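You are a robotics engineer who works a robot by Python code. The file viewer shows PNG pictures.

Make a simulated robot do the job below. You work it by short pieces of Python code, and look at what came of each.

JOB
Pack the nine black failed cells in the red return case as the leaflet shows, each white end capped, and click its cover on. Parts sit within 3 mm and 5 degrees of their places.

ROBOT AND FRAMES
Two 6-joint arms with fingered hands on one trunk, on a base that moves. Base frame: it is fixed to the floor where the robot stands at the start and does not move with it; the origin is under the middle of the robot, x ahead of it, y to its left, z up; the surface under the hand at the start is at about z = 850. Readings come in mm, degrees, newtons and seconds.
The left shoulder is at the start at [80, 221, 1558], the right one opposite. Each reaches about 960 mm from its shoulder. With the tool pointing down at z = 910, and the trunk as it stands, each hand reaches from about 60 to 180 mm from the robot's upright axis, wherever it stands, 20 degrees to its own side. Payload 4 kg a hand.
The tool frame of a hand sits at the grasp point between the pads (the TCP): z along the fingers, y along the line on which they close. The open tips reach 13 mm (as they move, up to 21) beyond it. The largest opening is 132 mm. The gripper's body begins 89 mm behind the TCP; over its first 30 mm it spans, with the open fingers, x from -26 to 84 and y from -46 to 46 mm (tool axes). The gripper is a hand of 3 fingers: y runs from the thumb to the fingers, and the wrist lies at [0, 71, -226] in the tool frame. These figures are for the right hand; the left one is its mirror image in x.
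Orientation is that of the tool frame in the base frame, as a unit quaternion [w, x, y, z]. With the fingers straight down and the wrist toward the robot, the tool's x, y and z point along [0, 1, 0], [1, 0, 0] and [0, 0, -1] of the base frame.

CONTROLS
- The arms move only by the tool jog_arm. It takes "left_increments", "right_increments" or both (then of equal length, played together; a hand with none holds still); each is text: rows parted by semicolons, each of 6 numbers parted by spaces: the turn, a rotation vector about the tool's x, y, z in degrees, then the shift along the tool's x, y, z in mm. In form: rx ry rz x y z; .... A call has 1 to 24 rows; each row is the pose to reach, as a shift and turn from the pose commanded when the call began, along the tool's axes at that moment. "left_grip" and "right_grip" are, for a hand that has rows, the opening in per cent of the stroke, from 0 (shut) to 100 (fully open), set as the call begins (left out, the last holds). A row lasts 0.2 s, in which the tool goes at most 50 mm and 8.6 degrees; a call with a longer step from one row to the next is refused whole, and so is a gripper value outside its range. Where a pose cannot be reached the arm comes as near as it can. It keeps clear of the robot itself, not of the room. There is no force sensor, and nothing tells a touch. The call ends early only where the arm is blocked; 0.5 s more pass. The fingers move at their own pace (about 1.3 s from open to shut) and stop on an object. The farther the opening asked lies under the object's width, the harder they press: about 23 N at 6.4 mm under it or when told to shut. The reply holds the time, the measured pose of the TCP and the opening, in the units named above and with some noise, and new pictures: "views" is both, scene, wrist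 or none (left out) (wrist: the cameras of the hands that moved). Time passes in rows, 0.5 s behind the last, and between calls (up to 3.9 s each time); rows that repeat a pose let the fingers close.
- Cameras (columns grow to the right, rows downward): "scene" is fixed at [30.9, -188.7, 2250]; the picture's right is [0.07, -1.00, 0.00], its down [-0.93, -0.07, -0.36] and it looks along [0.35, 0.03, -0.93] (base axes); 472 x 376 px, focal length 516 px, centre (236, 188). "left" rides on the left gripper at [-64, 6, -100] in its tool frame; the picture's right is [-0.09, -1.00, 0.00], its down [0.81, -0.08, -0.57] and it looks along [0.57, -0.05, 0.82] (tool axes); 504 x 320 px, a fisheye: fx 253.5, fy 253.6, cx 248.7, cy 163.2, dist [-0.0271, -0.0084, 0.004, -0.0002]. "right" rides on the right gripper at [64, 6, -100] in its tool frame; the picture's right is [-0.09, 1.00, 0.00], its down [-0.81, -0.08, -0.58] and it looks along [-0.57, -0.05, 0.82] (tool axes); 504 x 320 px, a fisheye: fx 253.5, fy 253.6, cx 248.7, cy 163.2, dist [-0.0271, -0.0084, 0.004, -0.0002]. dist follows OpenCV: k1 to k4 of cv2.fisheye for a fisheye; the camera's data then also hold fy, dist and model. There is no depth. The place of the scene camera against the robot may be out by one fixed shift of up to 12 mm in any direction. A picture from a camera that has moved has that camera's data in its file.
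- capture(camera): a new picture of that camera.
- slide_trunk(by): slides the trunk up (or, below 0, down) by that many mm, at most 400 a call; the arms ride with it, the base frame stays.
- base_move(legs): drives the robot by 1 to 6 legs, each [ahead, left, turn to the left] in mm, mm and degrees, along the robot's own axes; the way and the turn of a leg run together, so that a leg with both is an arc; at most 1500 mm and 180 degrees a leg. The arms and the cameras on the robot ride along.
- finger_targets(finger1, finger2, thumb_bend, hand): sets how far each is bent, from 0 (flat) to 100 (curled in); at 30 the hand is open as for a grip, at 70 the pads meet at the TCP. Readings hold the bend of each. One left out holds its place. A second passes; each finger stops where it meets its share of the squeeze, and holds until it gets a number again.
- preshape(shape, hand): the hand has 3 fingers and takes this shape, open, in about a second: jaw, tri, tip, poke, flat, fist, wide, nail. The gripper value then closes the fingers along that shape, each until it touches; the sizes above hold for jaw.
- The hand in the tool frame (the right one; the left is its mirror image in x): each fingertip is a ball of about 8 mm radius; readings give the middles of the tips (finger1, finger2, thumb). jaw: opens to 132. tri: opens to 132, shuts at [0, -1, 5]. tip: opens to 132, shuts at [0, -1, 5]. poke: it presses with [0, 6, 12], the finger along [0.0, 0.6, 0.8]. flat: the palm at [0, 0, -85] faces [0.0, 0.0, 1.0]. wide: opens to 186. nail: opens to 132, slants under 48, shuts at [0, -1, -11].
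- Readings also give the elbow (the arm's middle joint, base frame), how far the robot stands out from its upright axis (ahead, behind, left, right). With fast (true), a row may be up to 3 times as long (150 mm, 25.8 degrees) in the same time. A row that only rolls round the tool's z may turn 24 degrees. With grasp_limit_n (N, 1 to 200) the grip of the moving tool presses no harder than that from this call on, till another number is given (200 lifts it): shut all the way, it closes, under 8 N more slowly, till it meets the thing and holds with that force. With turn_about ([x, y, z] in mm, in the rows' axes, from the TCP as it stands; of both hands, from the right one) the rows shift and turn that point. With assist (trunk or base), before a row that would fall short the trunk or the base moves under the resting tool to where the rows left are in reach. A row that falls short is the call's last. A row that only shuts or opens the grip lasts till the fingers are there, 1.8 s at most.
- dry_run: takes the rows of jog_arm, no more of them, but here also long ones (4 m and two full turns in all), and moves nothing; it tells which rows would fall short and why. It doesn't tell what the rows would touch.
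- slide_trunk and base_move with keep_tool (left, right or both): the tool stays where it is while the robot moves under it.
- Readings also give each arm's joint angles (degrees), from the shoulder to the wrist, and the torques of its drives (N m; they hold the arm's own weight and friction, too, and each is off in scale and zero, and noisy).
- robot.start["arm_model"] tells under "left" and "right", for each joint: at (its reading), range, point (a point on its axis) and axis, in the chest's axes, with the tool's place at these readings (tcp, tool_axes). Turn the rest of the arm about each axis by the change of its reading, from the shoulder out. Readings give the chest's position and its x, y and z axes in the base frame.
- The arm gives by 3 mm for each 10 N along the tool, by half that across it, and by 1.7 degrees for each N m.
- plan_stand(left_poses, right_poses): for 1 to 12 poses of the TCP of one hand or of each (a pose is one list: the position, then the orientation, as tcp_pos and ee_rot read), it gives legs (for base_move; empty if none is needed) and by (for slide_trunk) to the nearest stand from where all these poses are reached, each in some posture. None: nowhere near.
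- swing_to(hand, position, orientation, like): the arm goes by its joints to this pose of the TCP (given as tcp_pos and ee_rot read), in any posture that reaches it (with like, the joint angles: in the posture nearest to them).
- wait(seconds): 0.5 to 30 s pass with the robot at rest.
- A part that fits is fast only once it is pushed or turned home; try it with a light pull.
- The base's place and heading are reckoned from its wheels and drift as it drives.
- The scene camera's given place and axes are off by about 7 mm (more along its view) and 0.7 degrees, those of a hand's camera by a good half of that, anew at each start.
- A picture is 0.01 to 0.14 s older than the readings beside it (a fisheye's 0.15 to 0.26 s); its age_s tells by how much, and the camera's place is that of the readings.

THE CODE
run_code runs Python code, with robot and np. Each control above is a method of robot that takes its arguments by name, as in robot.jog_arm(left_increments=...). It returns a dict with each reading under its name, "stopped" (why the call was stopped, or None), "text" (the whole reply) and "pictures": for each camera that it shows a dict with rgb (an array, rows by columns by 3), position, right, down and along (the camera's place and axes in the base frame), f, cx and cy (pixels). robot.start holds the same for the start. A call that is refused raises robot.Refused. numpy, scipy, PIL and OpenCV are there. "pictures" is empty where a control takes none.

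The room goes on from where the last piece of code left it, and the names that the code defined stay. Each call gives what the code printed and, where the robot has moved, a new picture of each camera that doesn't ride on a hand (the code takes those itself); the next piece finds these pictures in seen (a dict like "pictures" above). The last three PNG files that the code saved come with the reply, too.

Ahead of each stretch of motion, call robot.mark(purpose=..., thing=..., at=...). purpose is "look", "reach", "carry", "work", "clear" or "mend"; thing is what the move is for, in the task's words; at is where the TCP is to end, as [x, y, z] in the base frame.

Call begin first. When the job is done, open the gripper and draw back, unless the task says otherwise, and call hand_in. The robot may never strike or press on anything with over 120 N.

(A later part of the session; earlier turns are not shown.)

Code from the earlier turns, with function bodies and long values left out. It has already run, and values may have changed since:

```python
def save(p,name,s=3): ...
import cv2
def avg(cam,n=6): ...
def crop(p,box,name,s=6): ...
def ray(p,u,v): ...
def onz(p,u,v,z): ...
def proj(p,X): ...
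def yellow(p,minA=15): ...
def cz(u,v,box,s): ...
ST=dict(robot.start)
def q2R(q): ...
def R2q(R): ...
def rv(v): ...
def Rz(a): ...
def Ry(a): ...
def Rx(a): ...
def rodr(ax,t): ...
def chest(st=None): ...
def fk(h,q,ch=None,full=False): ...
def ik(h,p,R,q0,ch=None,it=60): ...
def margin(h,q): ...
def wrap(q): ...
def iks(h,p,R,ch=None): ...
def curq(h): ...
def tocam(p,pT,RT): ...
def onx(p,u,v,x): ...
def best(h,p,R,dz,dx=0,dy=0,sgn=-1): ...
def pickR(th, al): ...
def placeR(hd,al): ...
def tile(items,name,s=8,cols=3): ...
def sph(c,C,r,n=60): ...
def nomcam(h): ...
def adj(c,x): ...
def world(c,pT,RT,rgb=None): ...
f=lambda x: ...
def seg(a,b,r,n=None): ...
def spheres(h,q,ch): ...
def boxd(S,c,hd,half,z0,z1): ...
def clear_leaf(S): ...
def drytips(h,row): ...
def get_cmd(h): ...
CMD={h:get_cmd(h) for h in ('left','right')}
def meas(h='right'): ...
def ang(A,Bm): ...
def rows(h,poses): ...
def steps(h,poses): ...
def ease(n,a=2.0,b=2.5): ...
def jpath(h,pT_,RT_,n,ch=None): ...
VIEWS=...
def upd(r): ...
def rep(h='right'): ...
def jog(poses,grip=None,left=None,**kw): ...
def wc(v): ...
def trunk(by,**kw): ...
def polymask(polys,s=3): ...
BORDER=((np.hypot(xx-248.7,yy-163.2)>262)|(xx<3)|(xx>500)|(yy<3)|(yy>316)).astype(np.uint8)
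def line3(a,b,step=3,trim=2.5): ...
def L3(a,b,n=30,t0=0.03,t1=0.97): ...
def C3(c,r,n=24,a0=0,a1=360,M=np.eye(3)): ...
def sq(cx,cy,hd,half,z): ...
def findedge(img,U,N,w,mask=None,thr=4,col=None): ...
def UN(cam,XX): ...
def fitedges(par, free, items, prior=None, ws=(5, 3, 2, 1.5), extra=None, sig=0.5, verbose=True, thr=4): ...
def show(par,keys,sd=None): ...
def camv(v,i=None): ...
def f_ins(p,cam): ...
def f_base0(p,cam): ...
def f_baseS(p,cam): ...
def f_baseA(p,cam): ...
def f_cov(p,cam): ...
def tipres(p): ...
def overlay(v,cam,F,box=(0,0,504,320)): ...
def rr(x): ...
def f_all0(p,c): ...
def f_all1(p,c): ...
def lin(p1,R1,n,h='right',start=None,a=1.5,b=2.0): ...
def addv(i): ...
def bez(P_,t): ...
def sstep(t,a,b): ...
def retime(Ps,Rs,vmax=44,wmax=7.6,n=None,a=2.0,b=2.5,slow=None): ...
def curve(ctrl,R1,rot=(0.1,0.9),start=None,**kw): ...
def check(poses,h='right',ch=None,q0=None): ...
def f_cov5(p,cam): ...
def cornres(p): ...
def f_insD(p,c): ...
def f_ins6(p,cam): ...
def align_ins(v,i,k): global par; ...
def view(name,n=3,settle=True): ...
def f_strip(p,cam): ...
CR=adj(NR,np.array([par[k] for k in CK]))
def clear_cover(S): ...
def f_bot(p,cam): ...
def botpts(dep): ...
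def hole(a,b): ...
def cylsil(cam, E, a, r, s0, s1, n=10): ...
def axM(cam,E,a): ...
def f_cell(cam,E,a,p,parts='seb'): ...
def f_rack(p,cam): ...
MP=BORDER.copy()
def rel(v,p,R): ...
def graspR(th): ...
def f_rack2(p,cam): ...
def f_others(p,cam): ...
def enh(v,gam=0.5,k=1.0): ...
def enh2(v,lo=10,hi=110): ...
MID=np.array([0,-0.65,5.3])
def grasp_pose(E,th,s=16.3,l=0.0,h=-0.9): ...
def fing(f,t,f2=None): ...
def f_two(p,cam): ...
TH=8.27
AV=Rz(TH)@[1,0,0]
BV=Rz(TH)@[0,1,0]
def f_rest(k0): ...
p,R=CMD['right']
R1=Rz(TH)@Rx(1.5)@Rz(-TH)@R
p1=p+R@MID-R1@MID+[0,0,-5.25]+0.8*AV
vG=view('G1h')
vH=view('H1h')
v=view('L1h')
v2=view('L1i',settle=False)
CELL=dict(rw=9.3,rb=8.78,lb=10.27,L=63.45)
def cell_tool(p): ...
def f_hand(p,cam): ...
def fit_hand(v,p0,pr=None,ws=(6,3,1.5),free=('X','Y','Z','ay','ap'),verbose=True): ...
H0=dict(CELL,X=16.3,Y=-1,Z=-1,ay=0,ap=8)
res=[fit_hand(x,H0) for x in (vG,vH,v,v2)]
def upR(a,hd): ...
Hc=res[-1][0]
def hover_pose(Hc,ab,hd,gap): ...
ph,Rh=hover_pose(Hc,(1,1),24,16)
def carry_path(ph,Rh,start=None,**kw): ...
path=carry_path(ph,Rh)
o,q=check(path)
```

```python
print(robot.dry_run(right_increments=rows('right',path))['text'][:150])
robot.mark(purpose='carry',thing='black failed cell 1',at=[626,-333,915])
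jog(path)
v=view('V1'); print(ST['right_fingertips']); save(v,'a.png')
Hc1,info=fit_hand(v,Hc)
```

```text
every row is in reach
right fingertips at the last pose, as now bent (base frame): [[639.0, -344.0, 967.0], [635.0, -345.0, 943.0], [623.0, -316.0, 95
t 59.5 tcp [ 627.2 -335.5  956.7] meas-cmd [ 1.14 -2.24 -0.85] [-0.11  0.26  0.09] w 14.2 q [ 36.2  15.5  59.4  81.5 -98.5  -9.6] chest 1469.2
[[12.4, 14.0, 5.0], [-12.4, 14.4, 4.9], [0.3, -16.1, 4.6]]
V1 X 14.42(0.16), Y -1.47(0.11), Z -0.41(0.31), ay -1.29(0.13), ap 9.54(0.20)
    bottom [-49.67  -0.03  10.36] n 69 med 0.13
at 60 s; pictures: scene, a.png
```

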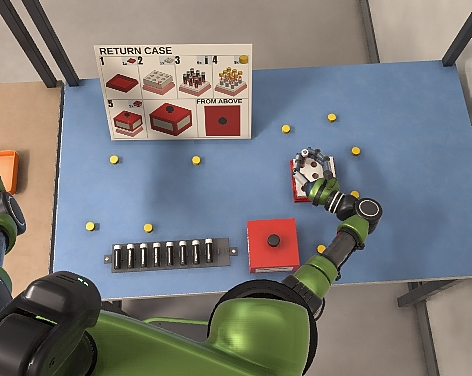

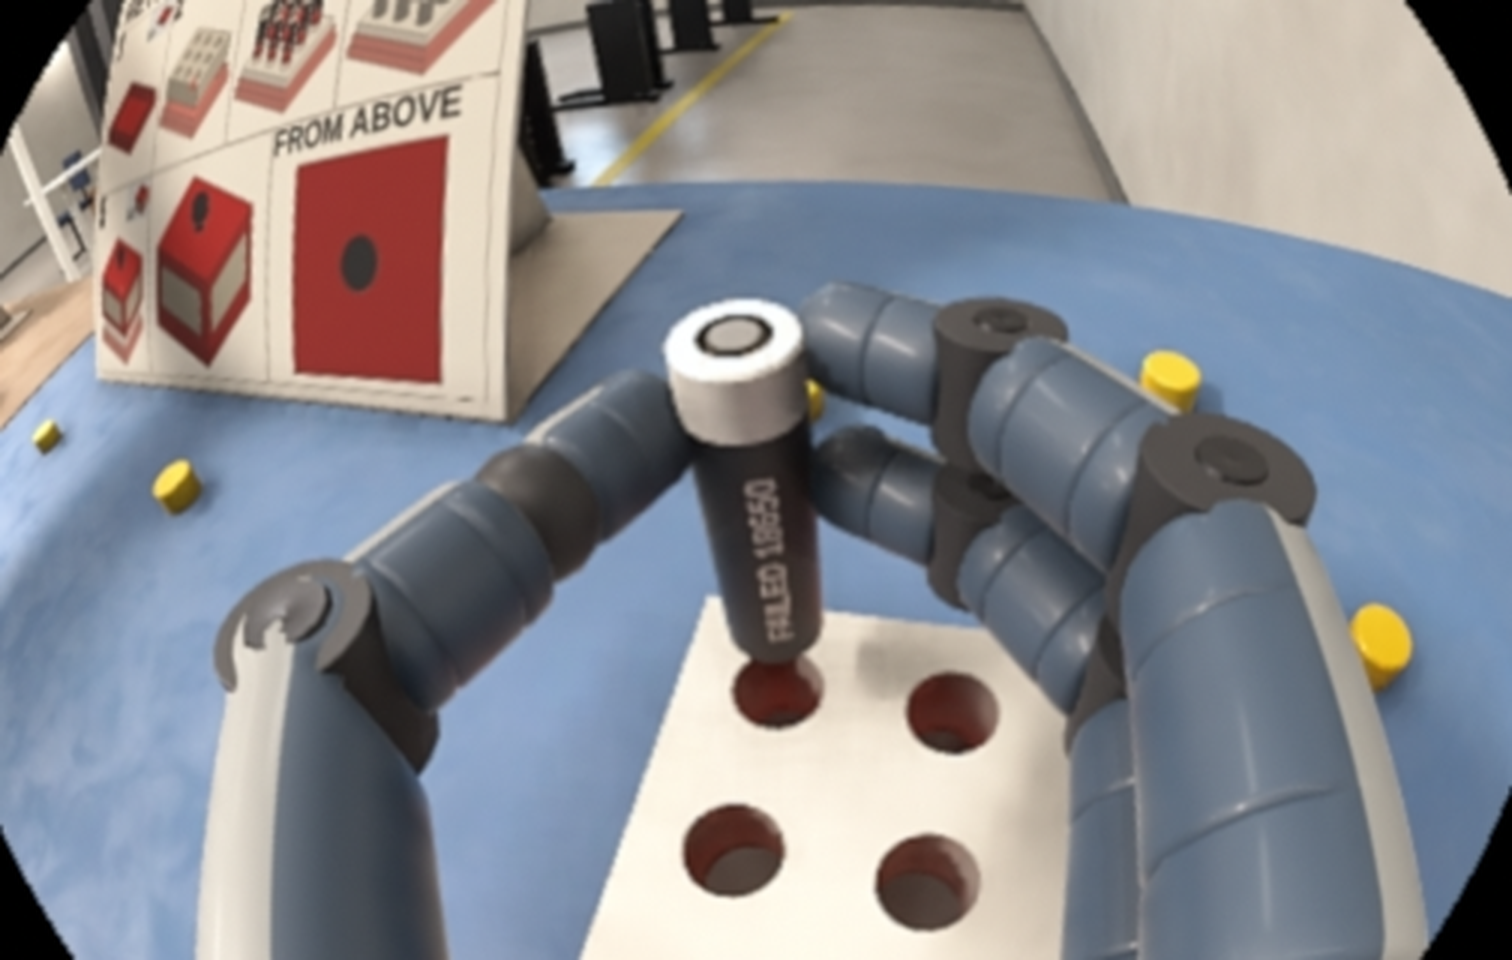

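```python
MCELL=polymask([[(660,290),(810,280),(1080,300),(1330,470),(1460,960),(1045,960),(1050,730),(925,600),(835,540),(835,640),(800,675),(745,675),(715,630),(690,480),(450,720),(460,960),(185,960),(205,620),(470,460),(620,360)]])|BORDER
def f_holes(empty):
    def f(p,cam):
        c=sq(p['ix'],p['iy'],p['ih'],56.97,p['iz']); F=[L3(c[0],c[1]),L3(c[1],c[2]),L3(c[2],c[3]),L3(c[3],c[0])]
        for a,b in empty: F.append(C3(np.array([p['ix'],p['iy'],p['iz']])+Rz(p['ih'])@[a*35.91,b*35.91,0],9.45,24))
        return F
    return f
ALLH=[(a,b) for a in (1,0,-1) for b in (1,0,-1)]
def cmdcam(v): return world(CR,v['cmd'][0],v['cmd'][1],v['rgb'])
def fit_ins(v,empty,I0,mask=None,ws=(10,6,3,1.5),pr=None):
    c=cmdcam(v)
    I,info,sd=fitedges(I0,['ix','iy','iz','ih'],[(v['rgb'],MCELL if mask is None else mask,lambda p:c,f_holes(empty))],pr or {},ws=ws,thr=12); show(I,['ix','iy','iz','ih'],sd)
    return I,info
def holeI(I,a,b): return np.array([I['ix'],I['iy'],I['iz']])+Rz(I['ih'])@[a*35.91,b*35.91,0]
I0=dict(ix=597.1,iy=-372.3,iz=890.9,ih=8.5)
I1,info2=fit_ins(v,ALLH,I0)
def report(v,H,I,ab):
    E,a=cell_tool(H); p,R=v['cmd']; b=p+R@(E-65*a); aw=R@a
    hd=np.degrees(np.arctan2(R[1,2],R[0,2])); M=Rz(-hd)
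    print('foot-hole (fwd,left,up)',M@(b-holeI(I,*ab)),'tilt',np.degrees((M@aw)[:2]))
report(v,Hc1,I1,(1,1))
tile([(enh(v,.7),(190,90,360,320),[info[0]['U'],info2[0]['U'][info2[0]['ok']]])],'a.png',5,1)
```

```text
edges [(117, 0.11)]
ix 594.12(0.09), iy -372.37(0.06), iz 890.04(0.17), ih 8.50(0.09)
foot-hole (fwd,left,up) [ 3.66 -1.1  16.86] tilt [-0.89 -0.03]
at 60 s; pictures: a.png
```

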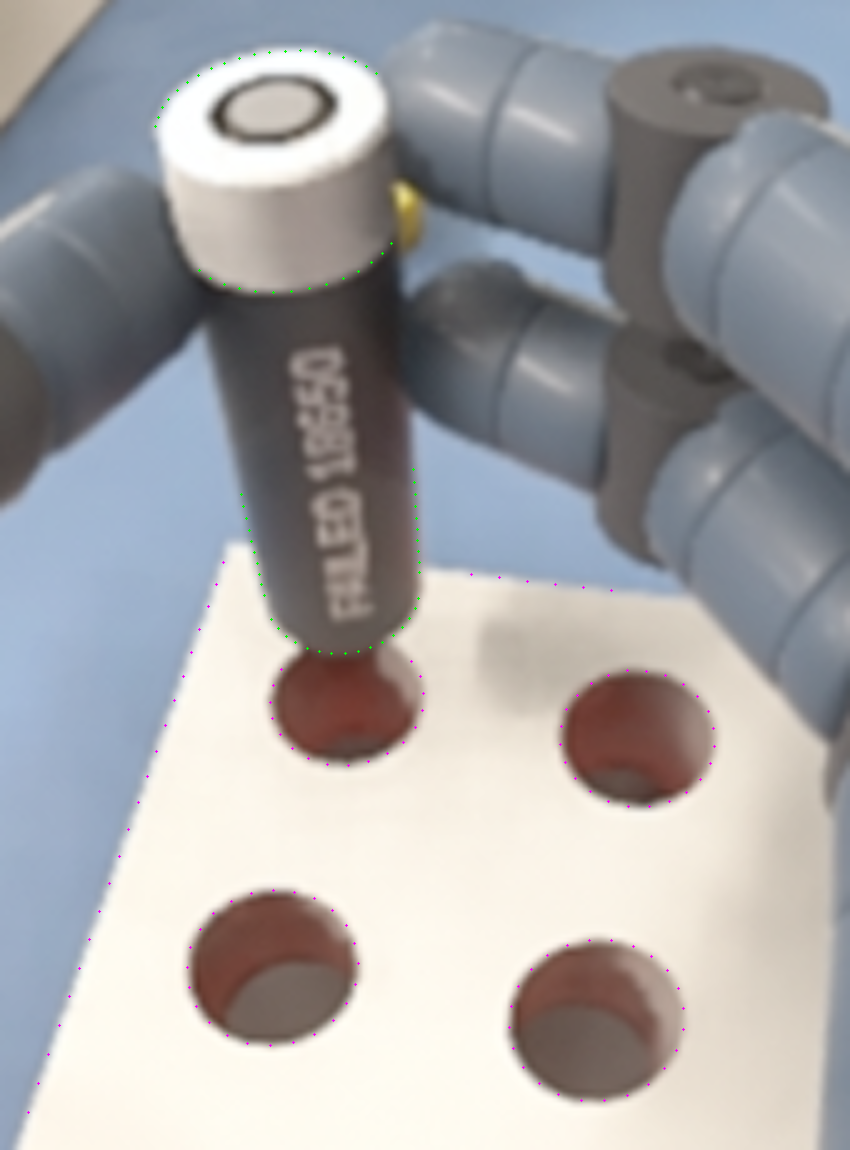

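```python
def aim(v,H,I,ab,gap,hd=None):
    E,a=cell_tool(H); p,R=v['cmd']
    hd=np.degrees(np.arctan2(R[1,2],R[0,2])) if hd is None else hd
    R1=upR(a,hd); return holeI(I,*ab)+[0,0,gap]-R1@(E-65*a),R1
p1,R1=aim(v,Hc1,I1,(1,1),2.0)
jog(curve([p1+[0,0,9],p1+[0,0,4],p1],R1,rot=(0,.7),vmax=8,a=1,b=1.5))
v=view('V1b')
Hc2,info=fit_hand(v,Hc1,ws=(2,1.5)); I2,info2=fit_ins(v,[h for h in ALLH if h!=(1,1)],I1,ws=(3,1.5))
report(v,Hc2,I2,(1,1)); report(v,Hc1,I2,(1,1))
cc=cmdcam(v)
tile([(enh(v,.7),(220,170,300,250),[info[0]['U'],proj(cc,C3(holeI(I2,1,1),9.45,50)[0])])],'a.png',10,1)
```

```text
t 61.3 tcp [ 623.2 -332.5  941.3] meas-cmd [ 0.22  0.9  -1.43] [0.31 0.12 0.07] w 14.2 q [ 36.2  16.   56.2  80.8 -98.2 -11.8] chest 1469.2
V1b X 14.49(0.16), Y -1.45(0.12), Z -0.53(0.31), ay -1.26(0.14), ap 9.44(0.19)
    bottom [-49.61  -0.04  10.14] n 70 med 0.16
edges [(85, 0.1)]
ix 593.51(0.08), iy -373.73(0.06), iz 889.87(0.18), ih 8.52(0.10)
foot-hole (fwd,left,up) [0.91 0.98 2.26] tilt [ 0.09 -0.03]
foot-hole (fwd,left,up) [1.12 0.98 2.17] tilt [-0. -0.]
at 62 s; pictures: scene, a.png
```

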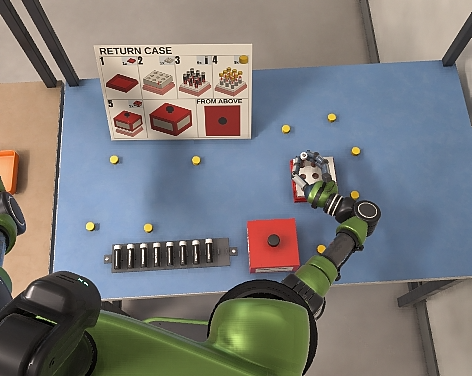

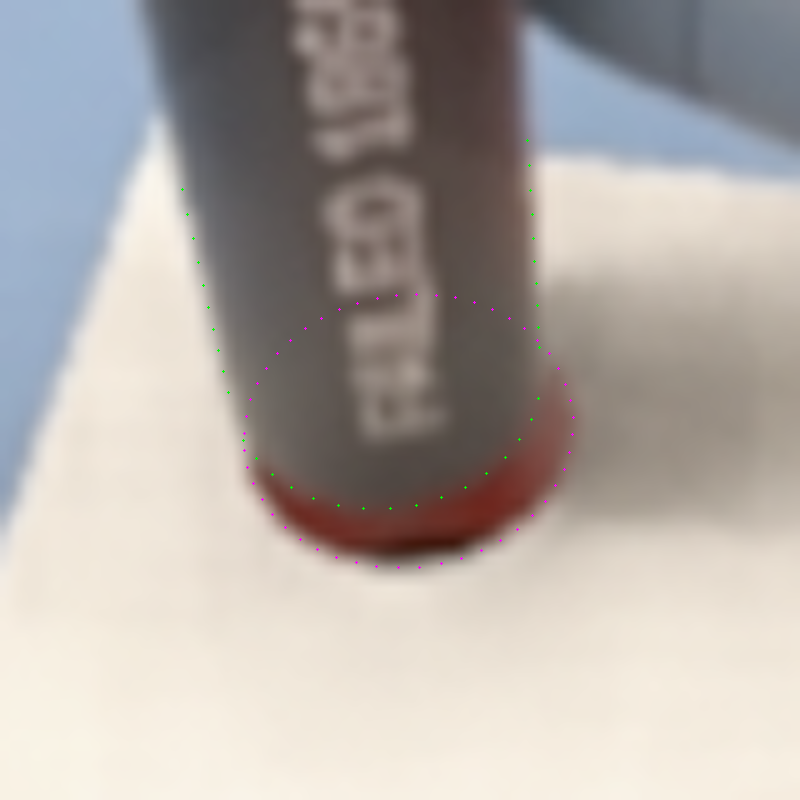

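```python
p1,R1=aim(v,Hc2,I2,(1,1),0)
jog([(p1+[0,0,z],R1) for z in (1.8,0.5,-2,-6)])
v=view('V1c')
Hc3,info=fit_hand(v,Hc2,ws=(2,1.5),free=('X','Y','ay'),pr={'ay':(Hc2['ay'],1)}); I3,info2=fit_ins(v,[h for h in ALLH if h!=(1,1)],I2,ws=(3,1.5))
report(v,Hc3,I3,(1,1)); print(ST['right_joint torques'])
cc=cmdcam(v)
tile([(enh(v,.7),(200,90,310,240),[info[0]['U'],proj(cc,C3(holeI(I3,1,1),9.45,50)[0])])],'a.png',6,1)
```

```text
t 62.9 tcp [ 623.7 -335.7  933.4] meas-cmd [ 1.24 -1.02 -1.06] [0.24 0.13 0.17] w 14.2 q [ 36.4  16.9  53.5  80.5 -98.  -13.7] chest 1469.2
V1c X 14.52(0.06), Y -1.38(0.11), ay -1.11(0.16)
    bottom [-49.59  -0.14  10.14] n 57 med 0.23
edges [(89, 0.08)]
ix 593.85(0.08), iy -373.65(0.05), iz 889.86(0.15), ih 8.52(0.09)
foot-hole (fwd,left,up) [-0.35  0.17 -5.97] tilt [-0.   -0.15]
[-0.67, 16.89, -2.62, 5.77, 1.25, -0.56, -0.32]
at 63 s; pictures: scene, a.png
```

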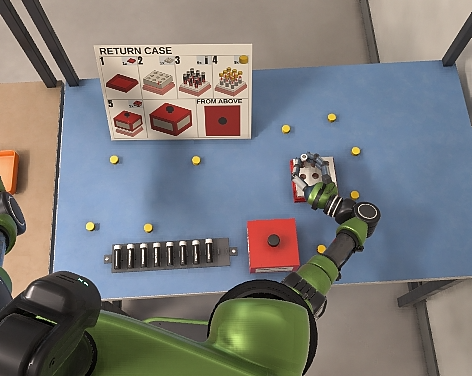

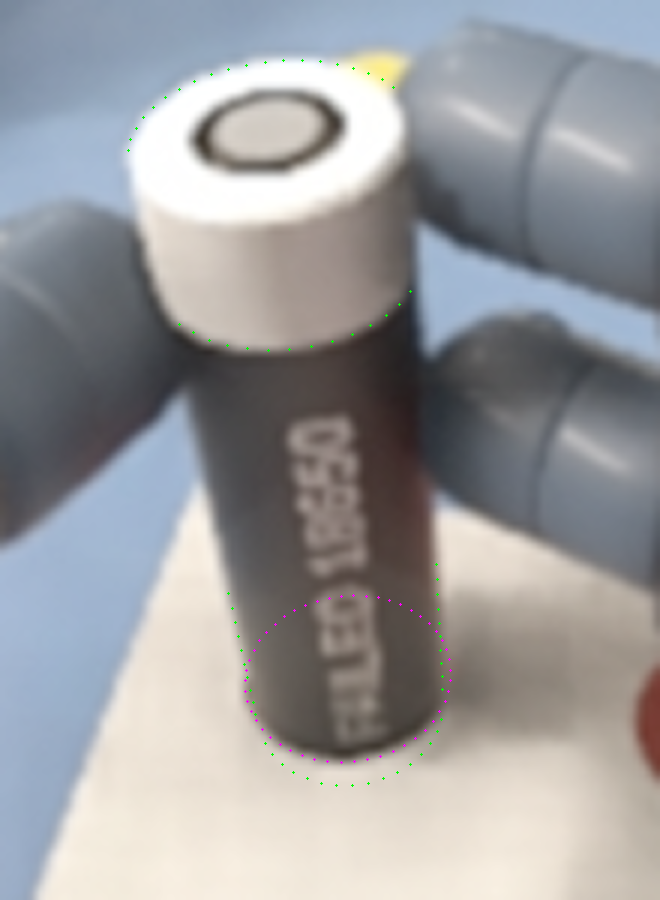

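```python
p,R=CMD['right']
jog(lin(p+[0.2,0,-23.0],R,4,a=1,b=2.5))
v=view('V1d')
def f_top(p,cam):
    E,a=cell_tool(p); M=axM(cam,E,a)
    return [C3(E,p['rw'],20,110,270,M),C3(E-p['lb']*a,p['rw'],14,-60,60,M)]
def fit_top(v,H):
    p,info,sd=fitedges(H,['X','Y'],[(v['rgb'],BORDER,lambda p:CR,f_top)],{},ws=(6,3,1.5),verbose=False); show(p,['X','Y']); return p
Hc4=fit_top(v,Hc3); I4,info2=fit_ins(v,[h for h in ALLH if h!=(1,1)],I3,ws=(3,1.5))
report(v,Hc4,I4,(1,1)); print(ST['right_joint torques']); save(v,'a.png',2)
```

```text
t 64.6 tcp [ 622.2 -335.   912.8] meas-cmd [-0.46 -0.32  1.34] [-0.11  0.13  0.02] w 14.2 q [ 36.4  19.6  45.1  79.5 -96.9 -19.5] chest 1469.2
X 14.54, Y -1.43
edges [(72, 0.15)]
ix 593.66(0.07), iy -372.82(0.06), iz 889.49(0.14), ih 8.33(0.10)
foot-hole (fwd,left,up) [ -0.4   -0.55 -28.57] tilt [-0.   -0.15]
[-0.6, 17.3, -2.44, 6.06, 1.06, -0.56, -0.35]
at 65 s; pictures: scene, a.png
```

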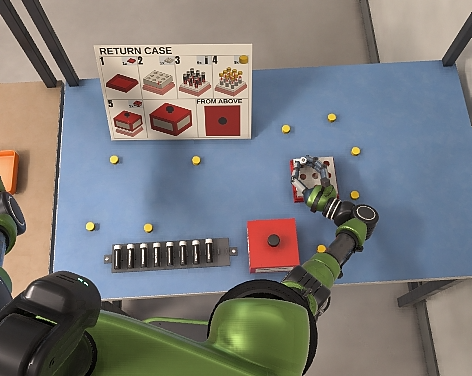

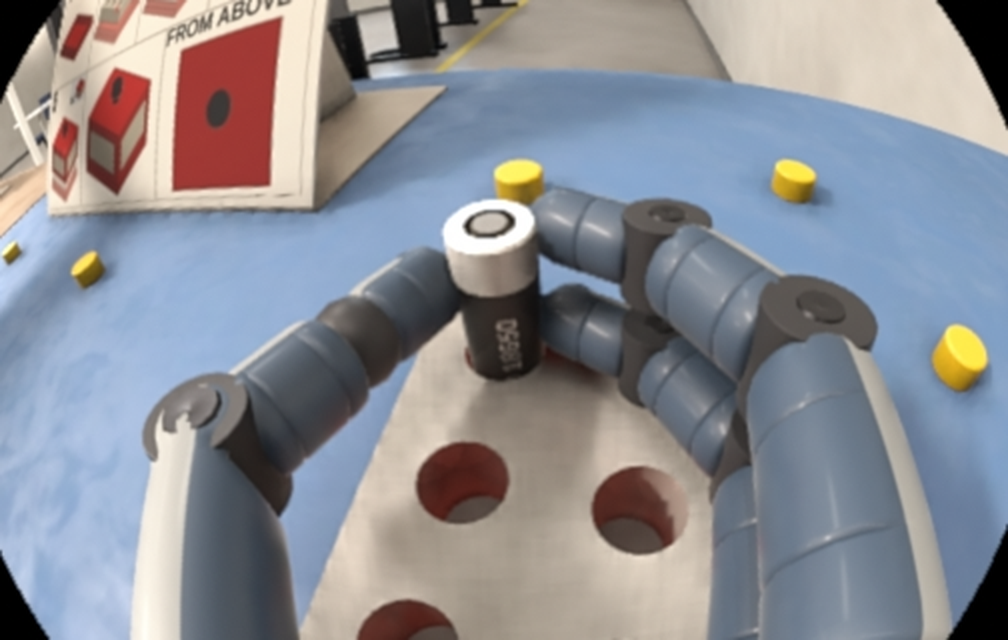

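```python
robot.mark(purpose='clear',thing='black failed cell 1',at=[610,-340,925])
jog([CMD['right']],grip=16.3)
v=view('V1e')
Hc5=fit_top(v,Hc4); I5,info2=fit_ins(v,[h for h in ALLH if h!=(1,1)],I4,ws=(3,1.5)); report(v,Hc5,I5,(1,1))
tile([(enh(VIEWS[-2],.7),(200,90,310,210),None),(enh(v,.7),(200,90,310,210),None)],'a.png',6,2)
RACK0=np.array([394.4,-121.6,867.0])   # in the frame of the commanded poses
AL=8; RO=0
def pre_pose(k): return grasp_pose(RACK0+36*k*BV,TH,s=16.3,l=0,h=22)
def back_path(k,start=None):
    p0,R0_=start or CMD['right']; pp,Rp=pre_pose(k)
    f=R0_[:,2].copy(); f[2]=0; f/=np.linalg.norm(f)
    return curve([p0-12*f+[0,0,30],p0-20*f+[0,0,110],np.array([560,-270,1015.]),np.array([470,pp[1]*0.7-40,1010.]),pp+[15,0,100],pp+[0,0,45],pp],Rp,rot=(0.14,0.88),start=start)
path=back_path(1); o,q=check(path); print(o,steps('right',path))
```

```text
t 66.1 tcp [ 622.2 -335.2  912.7] meas-cmd [-0.46 -0.52  1.24] [-0.18  0.12  0.11] w 20.6 q [ 36.5  19.6  45.2  79.4 -96.9 -19.5] chest 1469.2
X 14.63, Y -1.60
edges [(74, 0.17)]
ix 593.77(0.07), iy -372.73(0.06), iz 889.46(0.14), ih 8.36(0.10)
foot-hole (fwd,left,up) [ -0.51  -0.44 -28.45] tilt [-0.   -0.15]
[[ 619.46 -335.87  921.86   17.78    0.     44.25  172.8    16.97]
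 [ 609.29 -332.02  952.59   16.1     0.     47.22  182.74   47.71]
 [ 591.22 -311.41  979.32   16.42    0.     59.12  192.9    74.47]
 [ 574.78 -289.31  990.99   17.15    0.     77.79  202.06   86.74]
 [ 558.8  -267.41  997.25   17.48    0.     85.75  212.93   94.29]
 [ 542.75 -245.76 1000.59   17.36    0.     74.34  226.11   99.57]
 [ 526.45 -224.45 1001.9    16.75    0.02   60.29  234.34  103.49]
 [ 509.84 -203.64 1001.62   15.67    0.02   47.89  243.62  106.38]
 [ 492.87 -183.49  999.9    14.14    0.02   38.36  254.61  108.39]
 [ 475.53 -164.16  996.77   12.26    0.01   36.02  265.84  109.47]
 [ 457.77 -145.84  992.06   10.19    0.01   45.9   276.89  109.39]
 [ 439.5  -128.75  985.38    8.17    0.01   57.46  288.1   107.69]
 [ 420.53 -113.15  975.79    6.49    0.01   64.56  296.31  103.31]
 [ 400.2   -99.41  960.46    5.69    0.01   65.93  290.51   93.26]
 [ 379.28  -89.88  928.66    8.38    0.01   62.46  283.09   64.74]
 [ 374.19  -88.87  903.     11.78    0.     54.45  274.62   39.07]
 [ 373.91  -88.86  894.25   12.88    0.     52.33  270.71   30.32]] (np.float64(39.23584370639647), np.float64(7.321307386744469))
at 67 s; pictures: scene, a.png
```

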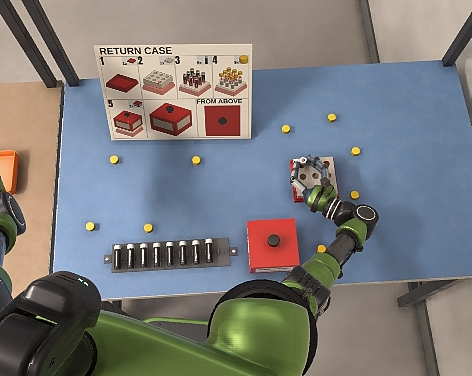

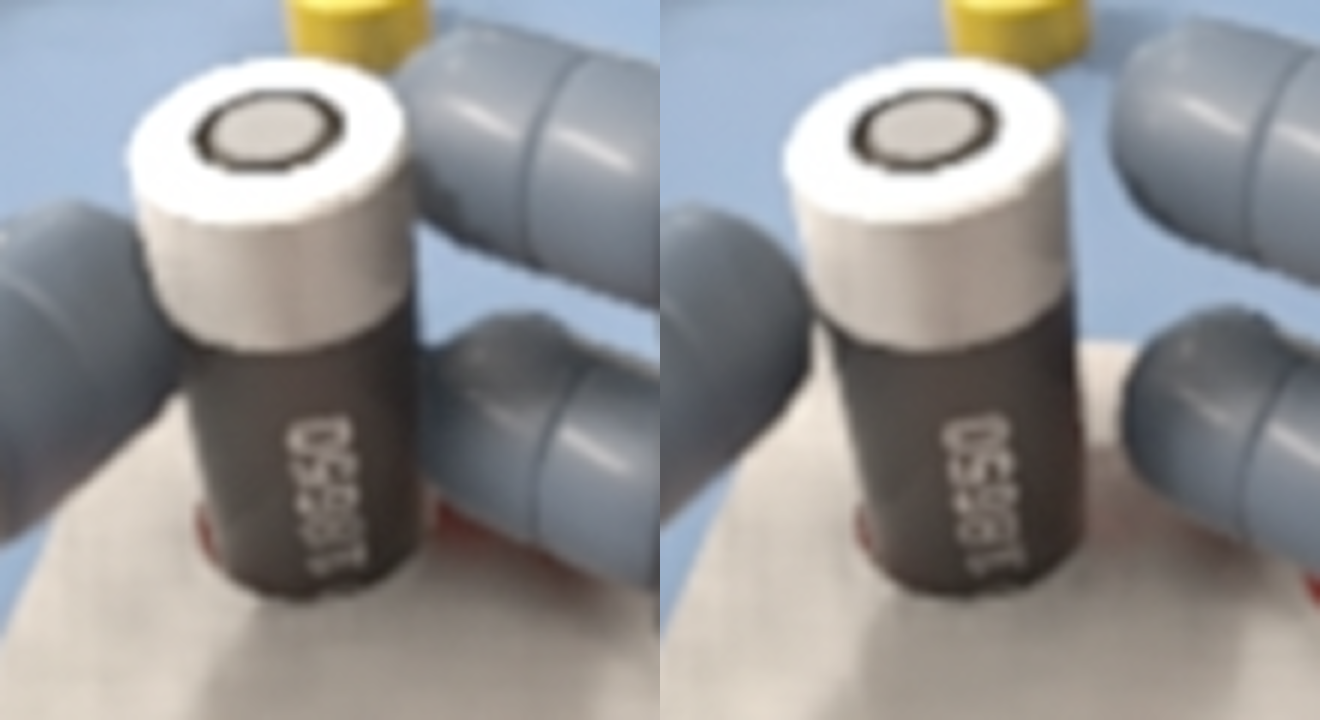

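```python
PLACED=[(1,1)]
TIPS=np.vstack([seg([x,19.3,3],[x,34.5,-15],8,5) for x in (12,-12)]+[seg([0,-20.3,3],[0,-32,-16],8,5),seg([0,-32,-16],[0,-48,-45],10)]+[seg([x,34.5,-15],[x,44,-46],9.5) for x in (12,-12)])
def clear_cells(poses,I,cells,start=None,tips=TIPS,r=9.15,top=36.5):
    P_=[start or CMD['right']]+list(poses); out=[]
    for (pa,Ra),(pb,Rb) in zip(P_,P_[1:]):
        m=99
        for p,R in lin(pb,Rb,6,start=(pa,Ra),a=.1,b=.1):
            W=tips[:,:3]@R.T+p
            for ab in cells:
                h=holeI(I,*ab); dr=np.hypot(*(W[:,:2]-h[:2]).T)-r; dz=W[:,2]-(h[2]+top)
                m=min(m,(np.hypot(np.maximum(dr,0),np.maximum(dz,0))+np.minimum(np.maximum(dr,dz),0)-tips[:,3]).min())
        out.append(m)
    return np.array(out)
def back_path(k,start=None):
    p0,R0_=start or CMD['right']; pp,Rp=pre_pose(k)
    f=R0_[:,2].copy(); f[2]=0; f/=np.linalg.norm(f)
    return curve([p0-12*f+[0,0,16],p0-24*f+[0,0,50],p0-25*f+[0,0,115],np.array([560,-250,1015.]),np.array([460,pp[1]*0.75-30,1005.]),pp+[15,0,90],pp+[0,0,40],pp],Rp,rot=(0.22,0.9),start=start)
path=back_path(1); o,q=check(path); print(o[:,3:].min(0),len(path),clear_cells(path[:5],I5,PLACED))
assert o[:,3].min()>2 and o[:,5].min()>15 and clear_cells(path[:5],I5,PLACED).min()>0.3
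robot.mark(purpose='reach',thing='black failed cell 2',at=[373,-89,875])
jog(path)
def f_cells(k0):
    def f(p,cam):
        F=f_cell(cam,np.array([p['x0'],p['y0'],p['ez']]),Rz(p['t0'])@[1,0,0],p,'sebzk')
        a=AV
        for j in range(1,min(9-k0,4)): F+=f_cell(cam,np.array([p['x%d'%j],p['y%d'%j],p['ez']]),a,p,'seb')
        return F
    return f
def fit_rack(v,k):
    c=cmdcam(v); p=dict(CELL,ez=RACK0[2],t0=TH); n=min(9-k,4); pr={'ez':(RACK0[2],1.0)}
    for j in range(n): p['x%d'%j],p['y%d'%j]=(RACK0+36*(k+j)*BV)[:2]
    free=['ez','t0']+[a+str(j) for j in range(n) for a in 'xy']
    p,info,sd=fitedges(p,free,[(v['rgb'],MP,lambda p:c,f_cells(k))],pr,ws=(7,4,2.5,1.5))
    print('ez %.2f(%.2f) t0 %.1f'%(p['ez'],sd.get('ez',-1),p['t0']),'offsets (along,left):',[np.round((Rz(-TH)@(np.array([p['x%d'%j],p['y%d'%j],0])-(RACK0+36*(k+j)*BV)))[:2],1).tolist() for j in range(n)])
    return p,info
v=view('P2'); RK,info=fit_rack(v,1)
tile([(enh(v,.6),(70,55,330,200),info[0]['U'])],'a.png',4,1)
```

```text
[  6.51   0.    33.36 174.22  15.37] 18 [ 1.26  3.16 11.13 36.63 56.97]
t 70.7 tcp [373.6 -88.7 893. ] meas-cmd [-0.31  0.16 -1.25] [-0.24  0.26  0.02] w 21.7 q [ -11.3   -6.4  106.9   41.3 -102.2  104.4] chest 1468.7
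edges [(175, 0.13)]
ez 868.56(0.19) t0 8.1 offsets (along,left): [[3.3, 0.5], [0.7, 0.7], [0.5, 0.9], [0.4, 1.1]]
at 71 s; pictures: scene, a.png
```

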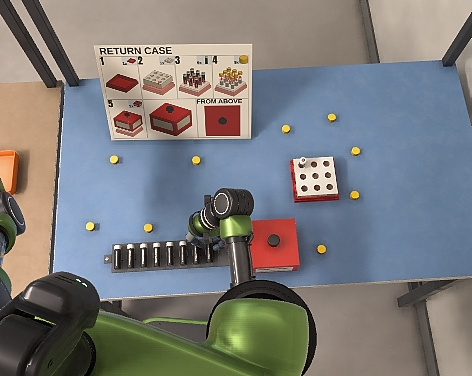

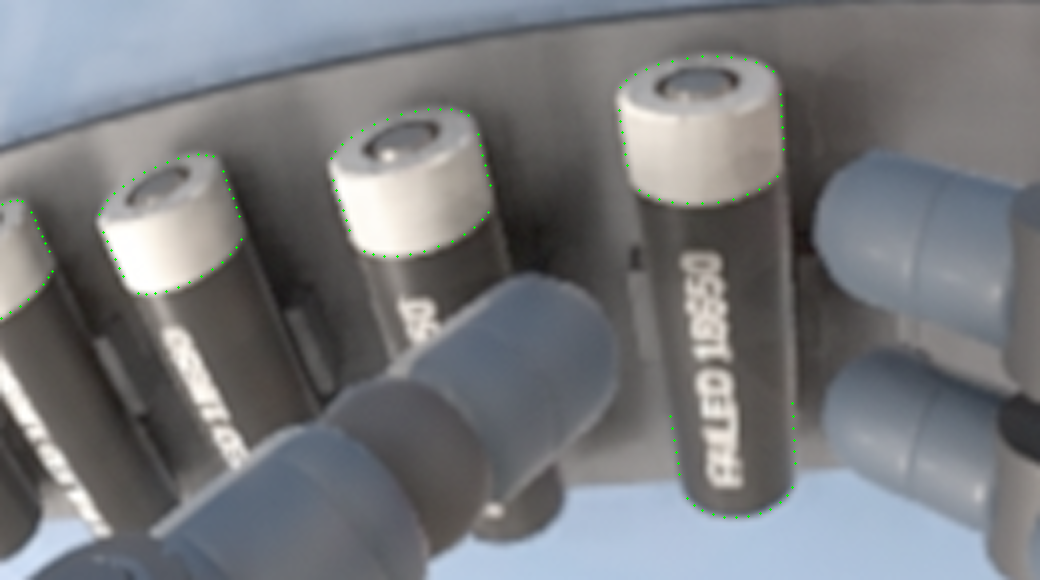

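```python
def drag_out(k,RK):
    global AL,RO
    AL=8; RO=0
    E=np.array([RK['x0'],RK['y0'],(RK['ez']+RACK0[2])/2]); nom=RACK0+36*k*BV
    off=Rz(-TH)@(E-nom)
    lat=np.mean([(Rz(-TH)@(np.array([RK['x%d'%j],RK['y%d'%j],0])-(RACK0+36*(k+j)*BV)))[1] for j in range(min(9-k,2))])
    E=nom+Rz(TH)@[off[0],0.7*lat,off[2]]
    pg,Rg=grasp_pose(E,TH,s=16.0,l=0,h=2.0)
    jog(curve([pg+[0,0,13],pg+[0,0,7],pg],Rg,rot=(0,0.6),vmax=11,a=1,b=2))
    robot.mark(purpose='work',thing='black failed cell %d, slide it out between the chocks'%(k+1),at=list(map(float,pg+24*AV)))
    d=24.5-off[0]
    jog([CMD['right']]+lin(pg+d*AV,Rg,3,a=1,b=1.5),grip=0,grasp_limit_n=4)
    v=view('D%d'%(k+1)); c=cmdcam(v)
    H,info=fit_hand(v,dict(H0,X=15.5,Y=-1,Z=5))
    p,R=v['cmd']; Eh,ah=cell_tool(H)
    hh=(p+R@MID)[2]-(p+R@(Eh-25*ah))[2]
    hr=None
    if k<8:
        q=dict(CELL,ex=RACK0[0],ey=RACK0[1],ez=RACK0[2],th=TH)
        q,info2,sd=fitedges(q,['ex','ey','ez'],[(v['rgb'],MP,lambda p:c,f_rest(min(k+2,8)))],{},ws=(4,2.5,1.5)); show(q,['ex','ey','ez'],sd)
        hr=(p+R@MID)[2]-q['ez']
    print('tip height: from held cell %.2f, from rack %s, commanded %.2f'%(hh,hr,(p+R@MID)[2]-RACK0[2]))
    return v,H,hh,hr,info
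vD,H,hh,hr,info=drag_out(1,RK)
tile([(enh(vD,.6),(70,75,330,230),info[0]['U'])],'a.png',4,1)
vv=[x for x in VIEWS if x['name']=='D1g'][0]; Hx,_=fit_hand(vv,dict(H0,X=15.5,Y=-1,Z=5)); Eh,ah=cell_tool(Hx); print('cell1 ref',(vv['cmd'][1]@(MID-(Eh-25*ah)))[2])
```

```text
t 73.2 tcp [378.6 -87.  874.2] meas-cmd [ 1.18  0.89 -0.83] [-0.12  0.15  0.01] w 20.0 q [-11.3  -5.8 103.2  41.  -99.8 102.3] chest 1468.7
t 74.9 tcp [398.7 -83.4 874.3] meas-cmd [ 0.31  1.44 -0.73] [-0.23  0.15  0.14] w 12.1 q [-11.3  -2.6  99.9  40.9 -99.8 102.3] chest 1468.7
D2 X 14.45(0.16), Y -0.68(0.12), Z 5.01(0.34), ay -1.24(0.15), ap 7.78(0.21)
    bottom [-49.93   0.72  13.81] n 70 med 0.15
edges [(131, 0.17)]
ex 394.24(0.18), ey -122.43(0.19), ez 868.79(0.17)
tip height: from held cell 1.63, from rack 0.9868770393961768, commanded 2.78
D1g X 13.88(0.27), Y -1.88(0.15), Z 11.38(0.51), ay -1.92(0.18), ap 4.66(0.27)
    bottom [-50.87   0.29  16.66] n 61 med 0.20
cell1 ref 6.52129335233342
at 75 s; pictures: scene, a.png
```

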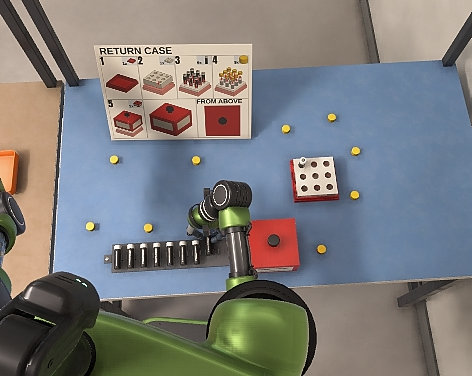

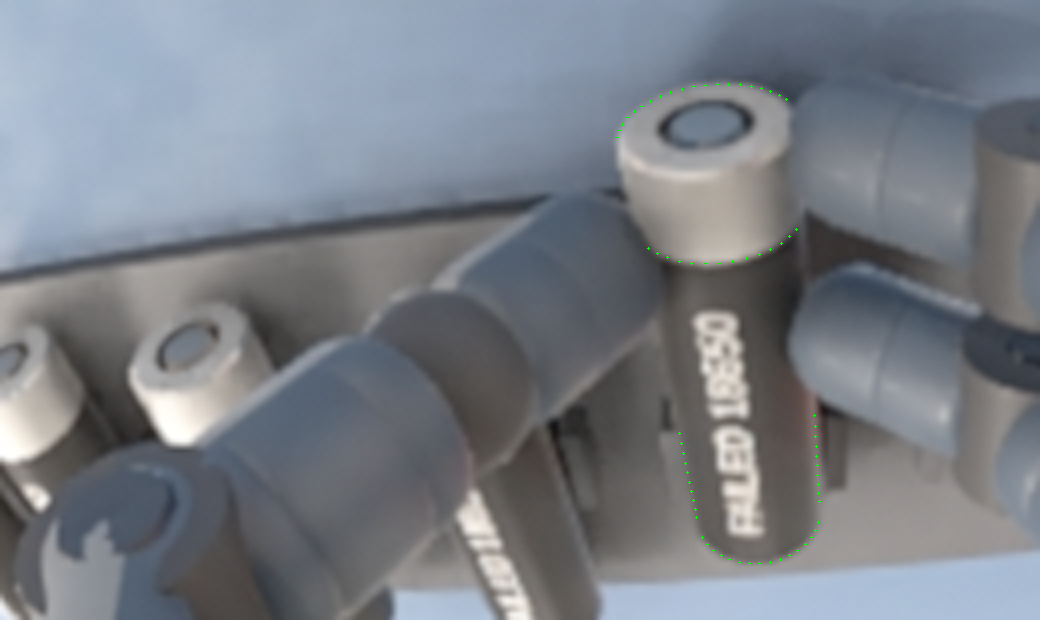

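```python
IH=dict(I5)   # the insert as seen with the hand level
IH.update(ix=593.7,iy=-373.0,iz=889.7,ih=8.45)
HNOM=dict(Hc2)
HELD=np.vstack([TIPS,seg([8,-1,0.5],[-41,0,9],9.2,8)])
def carry_path(ph,Rh,start=None,**kw):
    p0,_=start or CMD['right']; t=np.linspace(0,1,200)
    ctrl=[p0+[0,0,45],p0+[25,0,115],np.array([500,p0[1]*0.6-60,1015.]),np.array([ph[0]-20,ph[1]+30,1020]),ph+[0,0,85],ph+[0,0,45],ph]
    return curve(ctrl,Rh,rot=(0.09,0.78),start=start,**kw)
def hoverI(H,I,ab,hd,gap):
    E,a=cell_tool(H); R=upR(a,hd)
    return holeI(I,*ab)+[0,0,gap]-R@(E-65*a),R
def regrip_carry(k,h,ab,hd,gap=7):
    p,R=CMD['right']
    R1=Rz(TH)@Rx(1.5)@Rz(-TH)@R
    p1=p+R@MID-R1@MID+[0,0,-3.6-h]
    ph,Rh=hoverI(HNOM,IH,ab,hd,gap)
    st=(p1+[0,0,2.5],R1)
    path=carry_path(ph,Rh,start=st); o,q=check(path)
    cl=clear_cells(path[-5:],IH,PLACED,start=path[-6],tips=HELD)
    print('plan',o[:,3:].min(0),len(path),cl)
    assert o[:,3].min()>2 and o[:,4].max()<1 and o[:,5].min()>6 and cl.min()>3
    robot.mark(purpose='reach',thing='black failed cell %d, at its widest'%(k+1),at=list(map(float,p1)))
    jog([(p,R),((p+p1)/2,R1),(p1,R1)],grip=16.3)
    robot.mark(purpose='carry',thing='black failed cell %d'%(k+1),at=list(map(float,ph-[0,0,gap+28])))
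    jog([(p1,R1),st]+path,grip=0,grasp_limit_n=6)
    return look_hole(k,ab,HNOM,IH)
def look_hole(k,ab,H,I,ws=(6,3,1.5)):
    v=view('V%d'%(k+1))
    H,info=fit_hand(v,H,ws=ws)
    m=MCELL.copy(); c=cmdcam(v)
    for pl_ in PLACED:
        h=holeI(I,*pl_); U=np.vstack([proj(c,C3(h+[0,0,z],12,24)[0]) for z in (0,39)])
        cv2.fillPoly(m,[cv2.convexHull(np.round(U).astype(np.int32))],1)
    I,info2=fit_ins(v,[h for h in ALLH if h not in PLACED],I,mask=m,ws=(8,5,3,1.5) if ws[0]>3 else (3,1.5))
    report(v,H,I,ab)
    tile([(enh(v,.7),(150,90,370,320),[info[0]['U'],info2[0]['U'][info2[0]['ok']]])],'a.png',4,1)
    return v,H,I
v,H,I=regrip_carry(1,1.0,(1,0),24)
```

```text
plan [  8.81   0.    34.68 201.85  19.25] 18 [43.08 29.27 16.83 16.41 14.67]
t 76.9 tcp [398.7 -82.9 869.2] meas-cmd [ 0.29  2.08 -1.21] [-0.23  0.04  0.03] w 19.7 q [-10.4  -2.6  98.9  42.3 -99.4 101. ] chest 1468.7
t 82.1 tcp [ 627.3 -370.4  946.7] meas-cmd [-0.68 -0.89 -0.59] [ 0.2   0.2  -0.16] w 14.4 q [  39.4   20.7   50.2   79.5 -100.6  -13.6] chest 1468.8
V2 X 13.73(0.16), Y -0.86(0.12), Z -0.34(0.31), ay -1.47(0.15), ap 9.25(0.19)
    bottom [-50.41   0.78  10.1 ] n 69 med 0.14
edges [(118, 0.12)]
ix 594.34(0.07), iy -373.89(0.06), iz 889.18(0.15), ih 8.73(0.07)
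foot-hole (fwd,left,up) [-0.43  0.1   6.72] tilt [0.2 0.2]
at 83 s; pictures: scene, a.png
```

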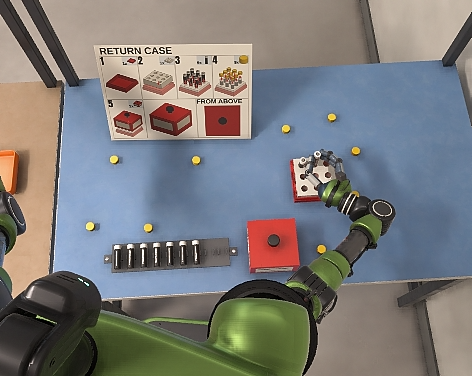

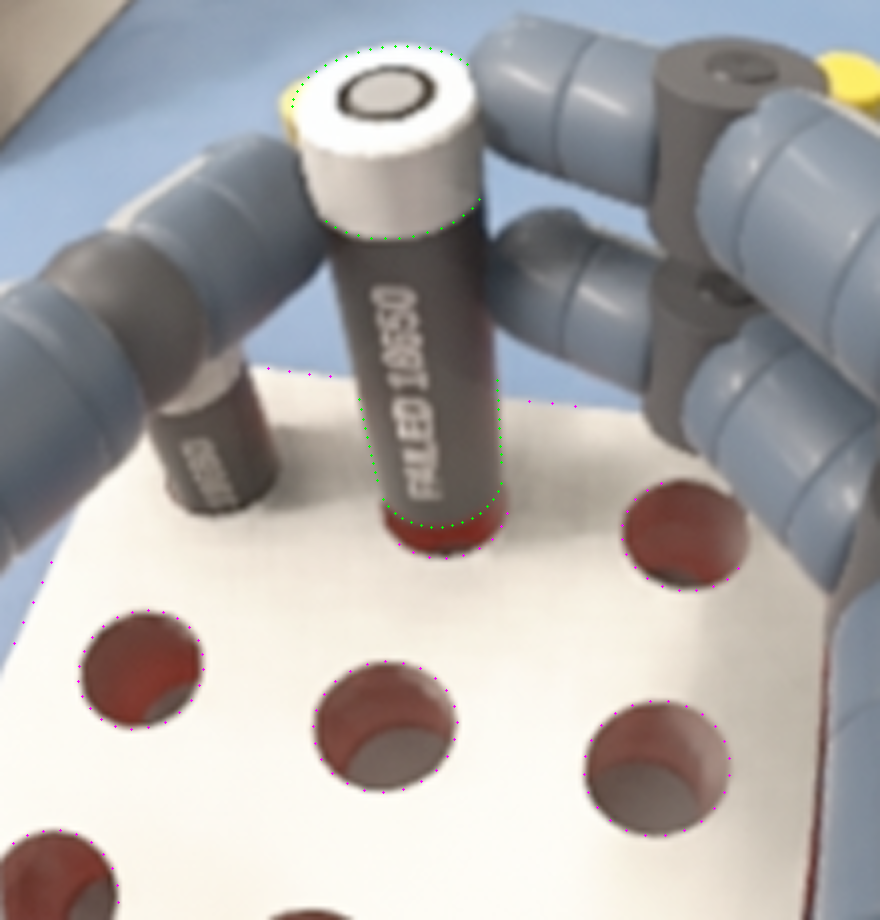

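```python
def insmask(v,I,extra=()):
    m=MCELL.copy(); c=cmdcam(v)
    for pl_ in list(PLACED)+list(extra):
        h=holeI(I,*pl_); U=np.vstack([proj(c,C3(h+[0,0,z],12,24)[0]) for z in (0,39)])
        cv2.fillPoly(m,[cv2.convexHull(np.round(U).astype(np.int32))],1)
    return m
def foot_err(v,H,I,ab):
    E,a=cell_tool(H); p,R=v['cmd']; return p+R@(E-65*a)-holeI(I,*ab)
def insert(k,v,H,I,ab):
    e=foot_err(v,H,I,ab); g=e[2]
    p1,R1=aim(v,H,I,ab,0)
    if np.hypot(*e[:2])>1.6:
        jog([(p1+[0,0,z],R1) for z in ((g+2)/2,2.0)])
        v,H,I=look_hole(k,ab,H,I,ws=(3,1.5)); p1,R1=aim(v,H,I,ab,0); zs=(1.3,-0.5,-4.5)
    else: zs=(g*0.6,1.0,-1.5,-4.5)
    jog([(p1+[0,0,z],R1) for z in zs])
    v=view('V%dc'%(k+1)); H2=fit_top(v,H)
    I2,info2=fit_ins(v,[h for h in ALLH if h not in PLACED+[ab]],I,mask=insmask(v,I,[ab]),ws=(4,2.5,1.5)); report(v,H2,I2,ab)
    e=foot_err(v,H2,I2,ab)
    if not(abs(H2['X']-H['X'])<0.6 and e[2]<-3.2):
        print('NOT IN'); save(v,'a.png',2); return v,H2,I2,False
    p,R=CMD['right']
    p2=p+[-0.5*e[0],-0.5*e[1],-29.0-e[2]]
    path=lin(p2,R,4,a=1,b=2.5)
    print('thumb to neighbours',clear_cells(path,I2,PLACED).min())
    jog(path)
    v=view('V%dd'%(k+1)); H3=fit_top(v,H2)
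    I3,info2=fit_ins(v,[h for h in ALLH if h not in PLACED+[ab]],I2,mask=insmask(v,I2,[ab]),ws=(3,1.5),pr={'ih':(I2['ih'],.2),'iz':(I2['iz'],1)}); report(v,H3,I3,ab)
    save(v,'a.png',2); PLACED.append(ab)
    return v,H3,I3,True
v,H,I,ok=insert(1,v,H,I,(1,0))
```

```text
t 83.9 tcp [ 629.6 -368.9  934.5] meas-cmd [ 1.27  0.76 -1.56] [-0.07  0.3  -0.13] w 14.4 q [  39.3   22.2   45.6   79.  -100.   -16.7] chest 1468.8
X 13.70, Y -0.78
edges [(96, 0.11)]
ix 594.00(0.06), iy -374.32(0.05), iz 890.35(0.14), ih 8.60(0.08)
foot-hole (fwd,left,up) [ 0.5   0.26 -5.7 ] tilt [0. 0.]
thumb to neighbours -0.5585278011986556
t 85.4 tcp [ 629.2 -369.9  911.9] meas-cmd [ 1.05 -0.01 -0.87] [-0.07  0.3  -0.13] w 14.4 q [ 39.3  26.   34.9  77.9 -98.6 -23.6] chest 1468.8
X 13.73, Y -0.79
edges [(63, 0.13)]
ix 594.10(0.07), iy -374.75(0.07), iz 889.73(0.17), ih 8.59(0.08)
foot-hole (fwd,left,up) [  0.34   0.58 -28.34] tilt [0. 0.]
at 86 s; pictures: scene, a.png
```

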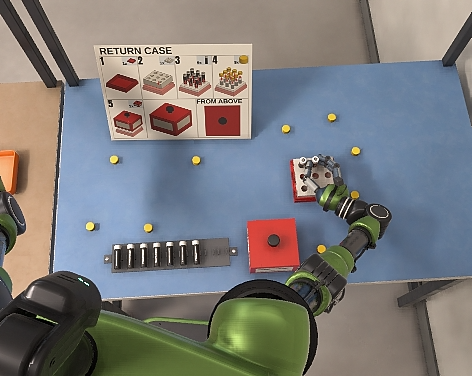

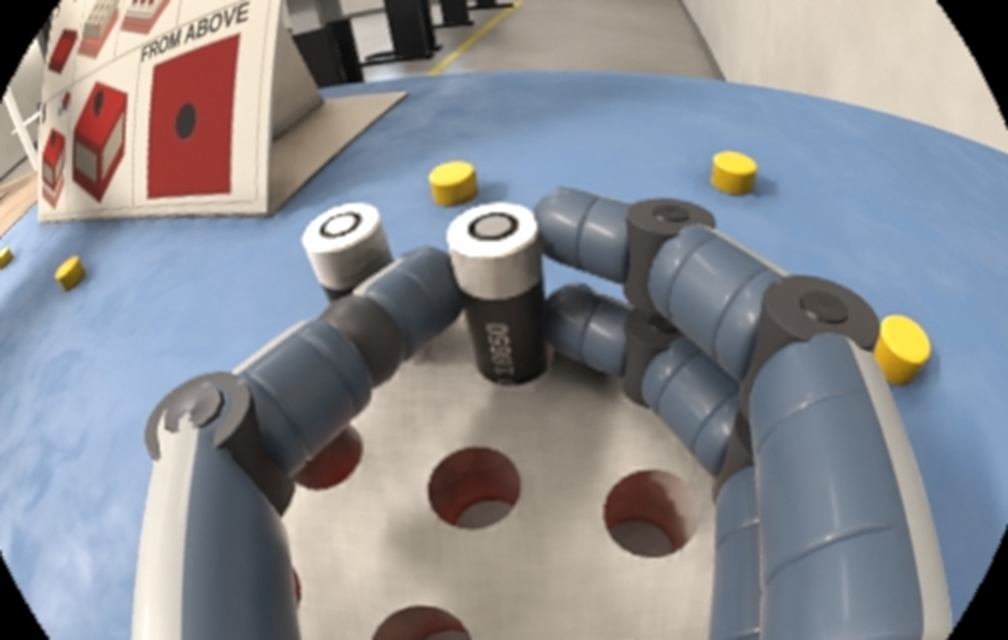

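```python
TIPS=np.vstack([seg([x,18.4,3],[x,34,-15],8,5) for x in (12,-12)]+[seg([0,-19.4,3],[0,-31.5,-16],8,5),seg([0,-31.5,-16],[0,-48,-45],10)]+[seg([x,34,-15],[x,44,-46],9.5) for x in (12,-12)])
def release_next(k,I):
    global AL,RO
    AL=8; RO=0
    path=back_path(k); o,q=check(path); cl=clear_cells(path[:5],I,PLACED)
    print('plan',o[:,3:].min(0),len(path),cl)
    assert o[:,3].min()>2 and o[:,4].max()<1 and o[:,5].min()>5 and cl.min()>-0.8
    robot.mark(purpose='reach',thing='black failed cell %d'%(k+1),at=list(map(float,path[-1][0]-[0,0,20])))
    jog([CMD['right']]+path,grip=14.7)
    v=view('P%d'%(k+1)); RK,info=fit_rack(v,k)
    tile([(enh(v,.6),(70,55,330,200),info[0]['U'])],'a.png',3,1)
    return v,RK
IH.update(ix=594.0,iy=-374.0,iz=889.8,ih=8.55); HNOM=dict(H,X=14.0)
v,RK=release_next(2,I)
```

```text
plan [  9.87   0.    35.62 201.14  16.97] 18 [-0.4   1.43 10.43 38.33 51.93]
t 90.8 tcp [370.  -53.8 892.2] meas-cmd [ 1.26 -0.57 -2.05] [-0.33 -0.09  0.15] w 20.2 q [-17.3  -5.8 106.3  40.9 -98.3 108.7] chest 1469.3
edges [(174, 0.14)]
ez 868.09(0.20) t0 9.1 offsets (along,left): [[0.3, 1.8], [0.2, 1.3], [0.1, 1.4], [0.2, 1.5]]
at 91 s; pictures: scene, a.png
```

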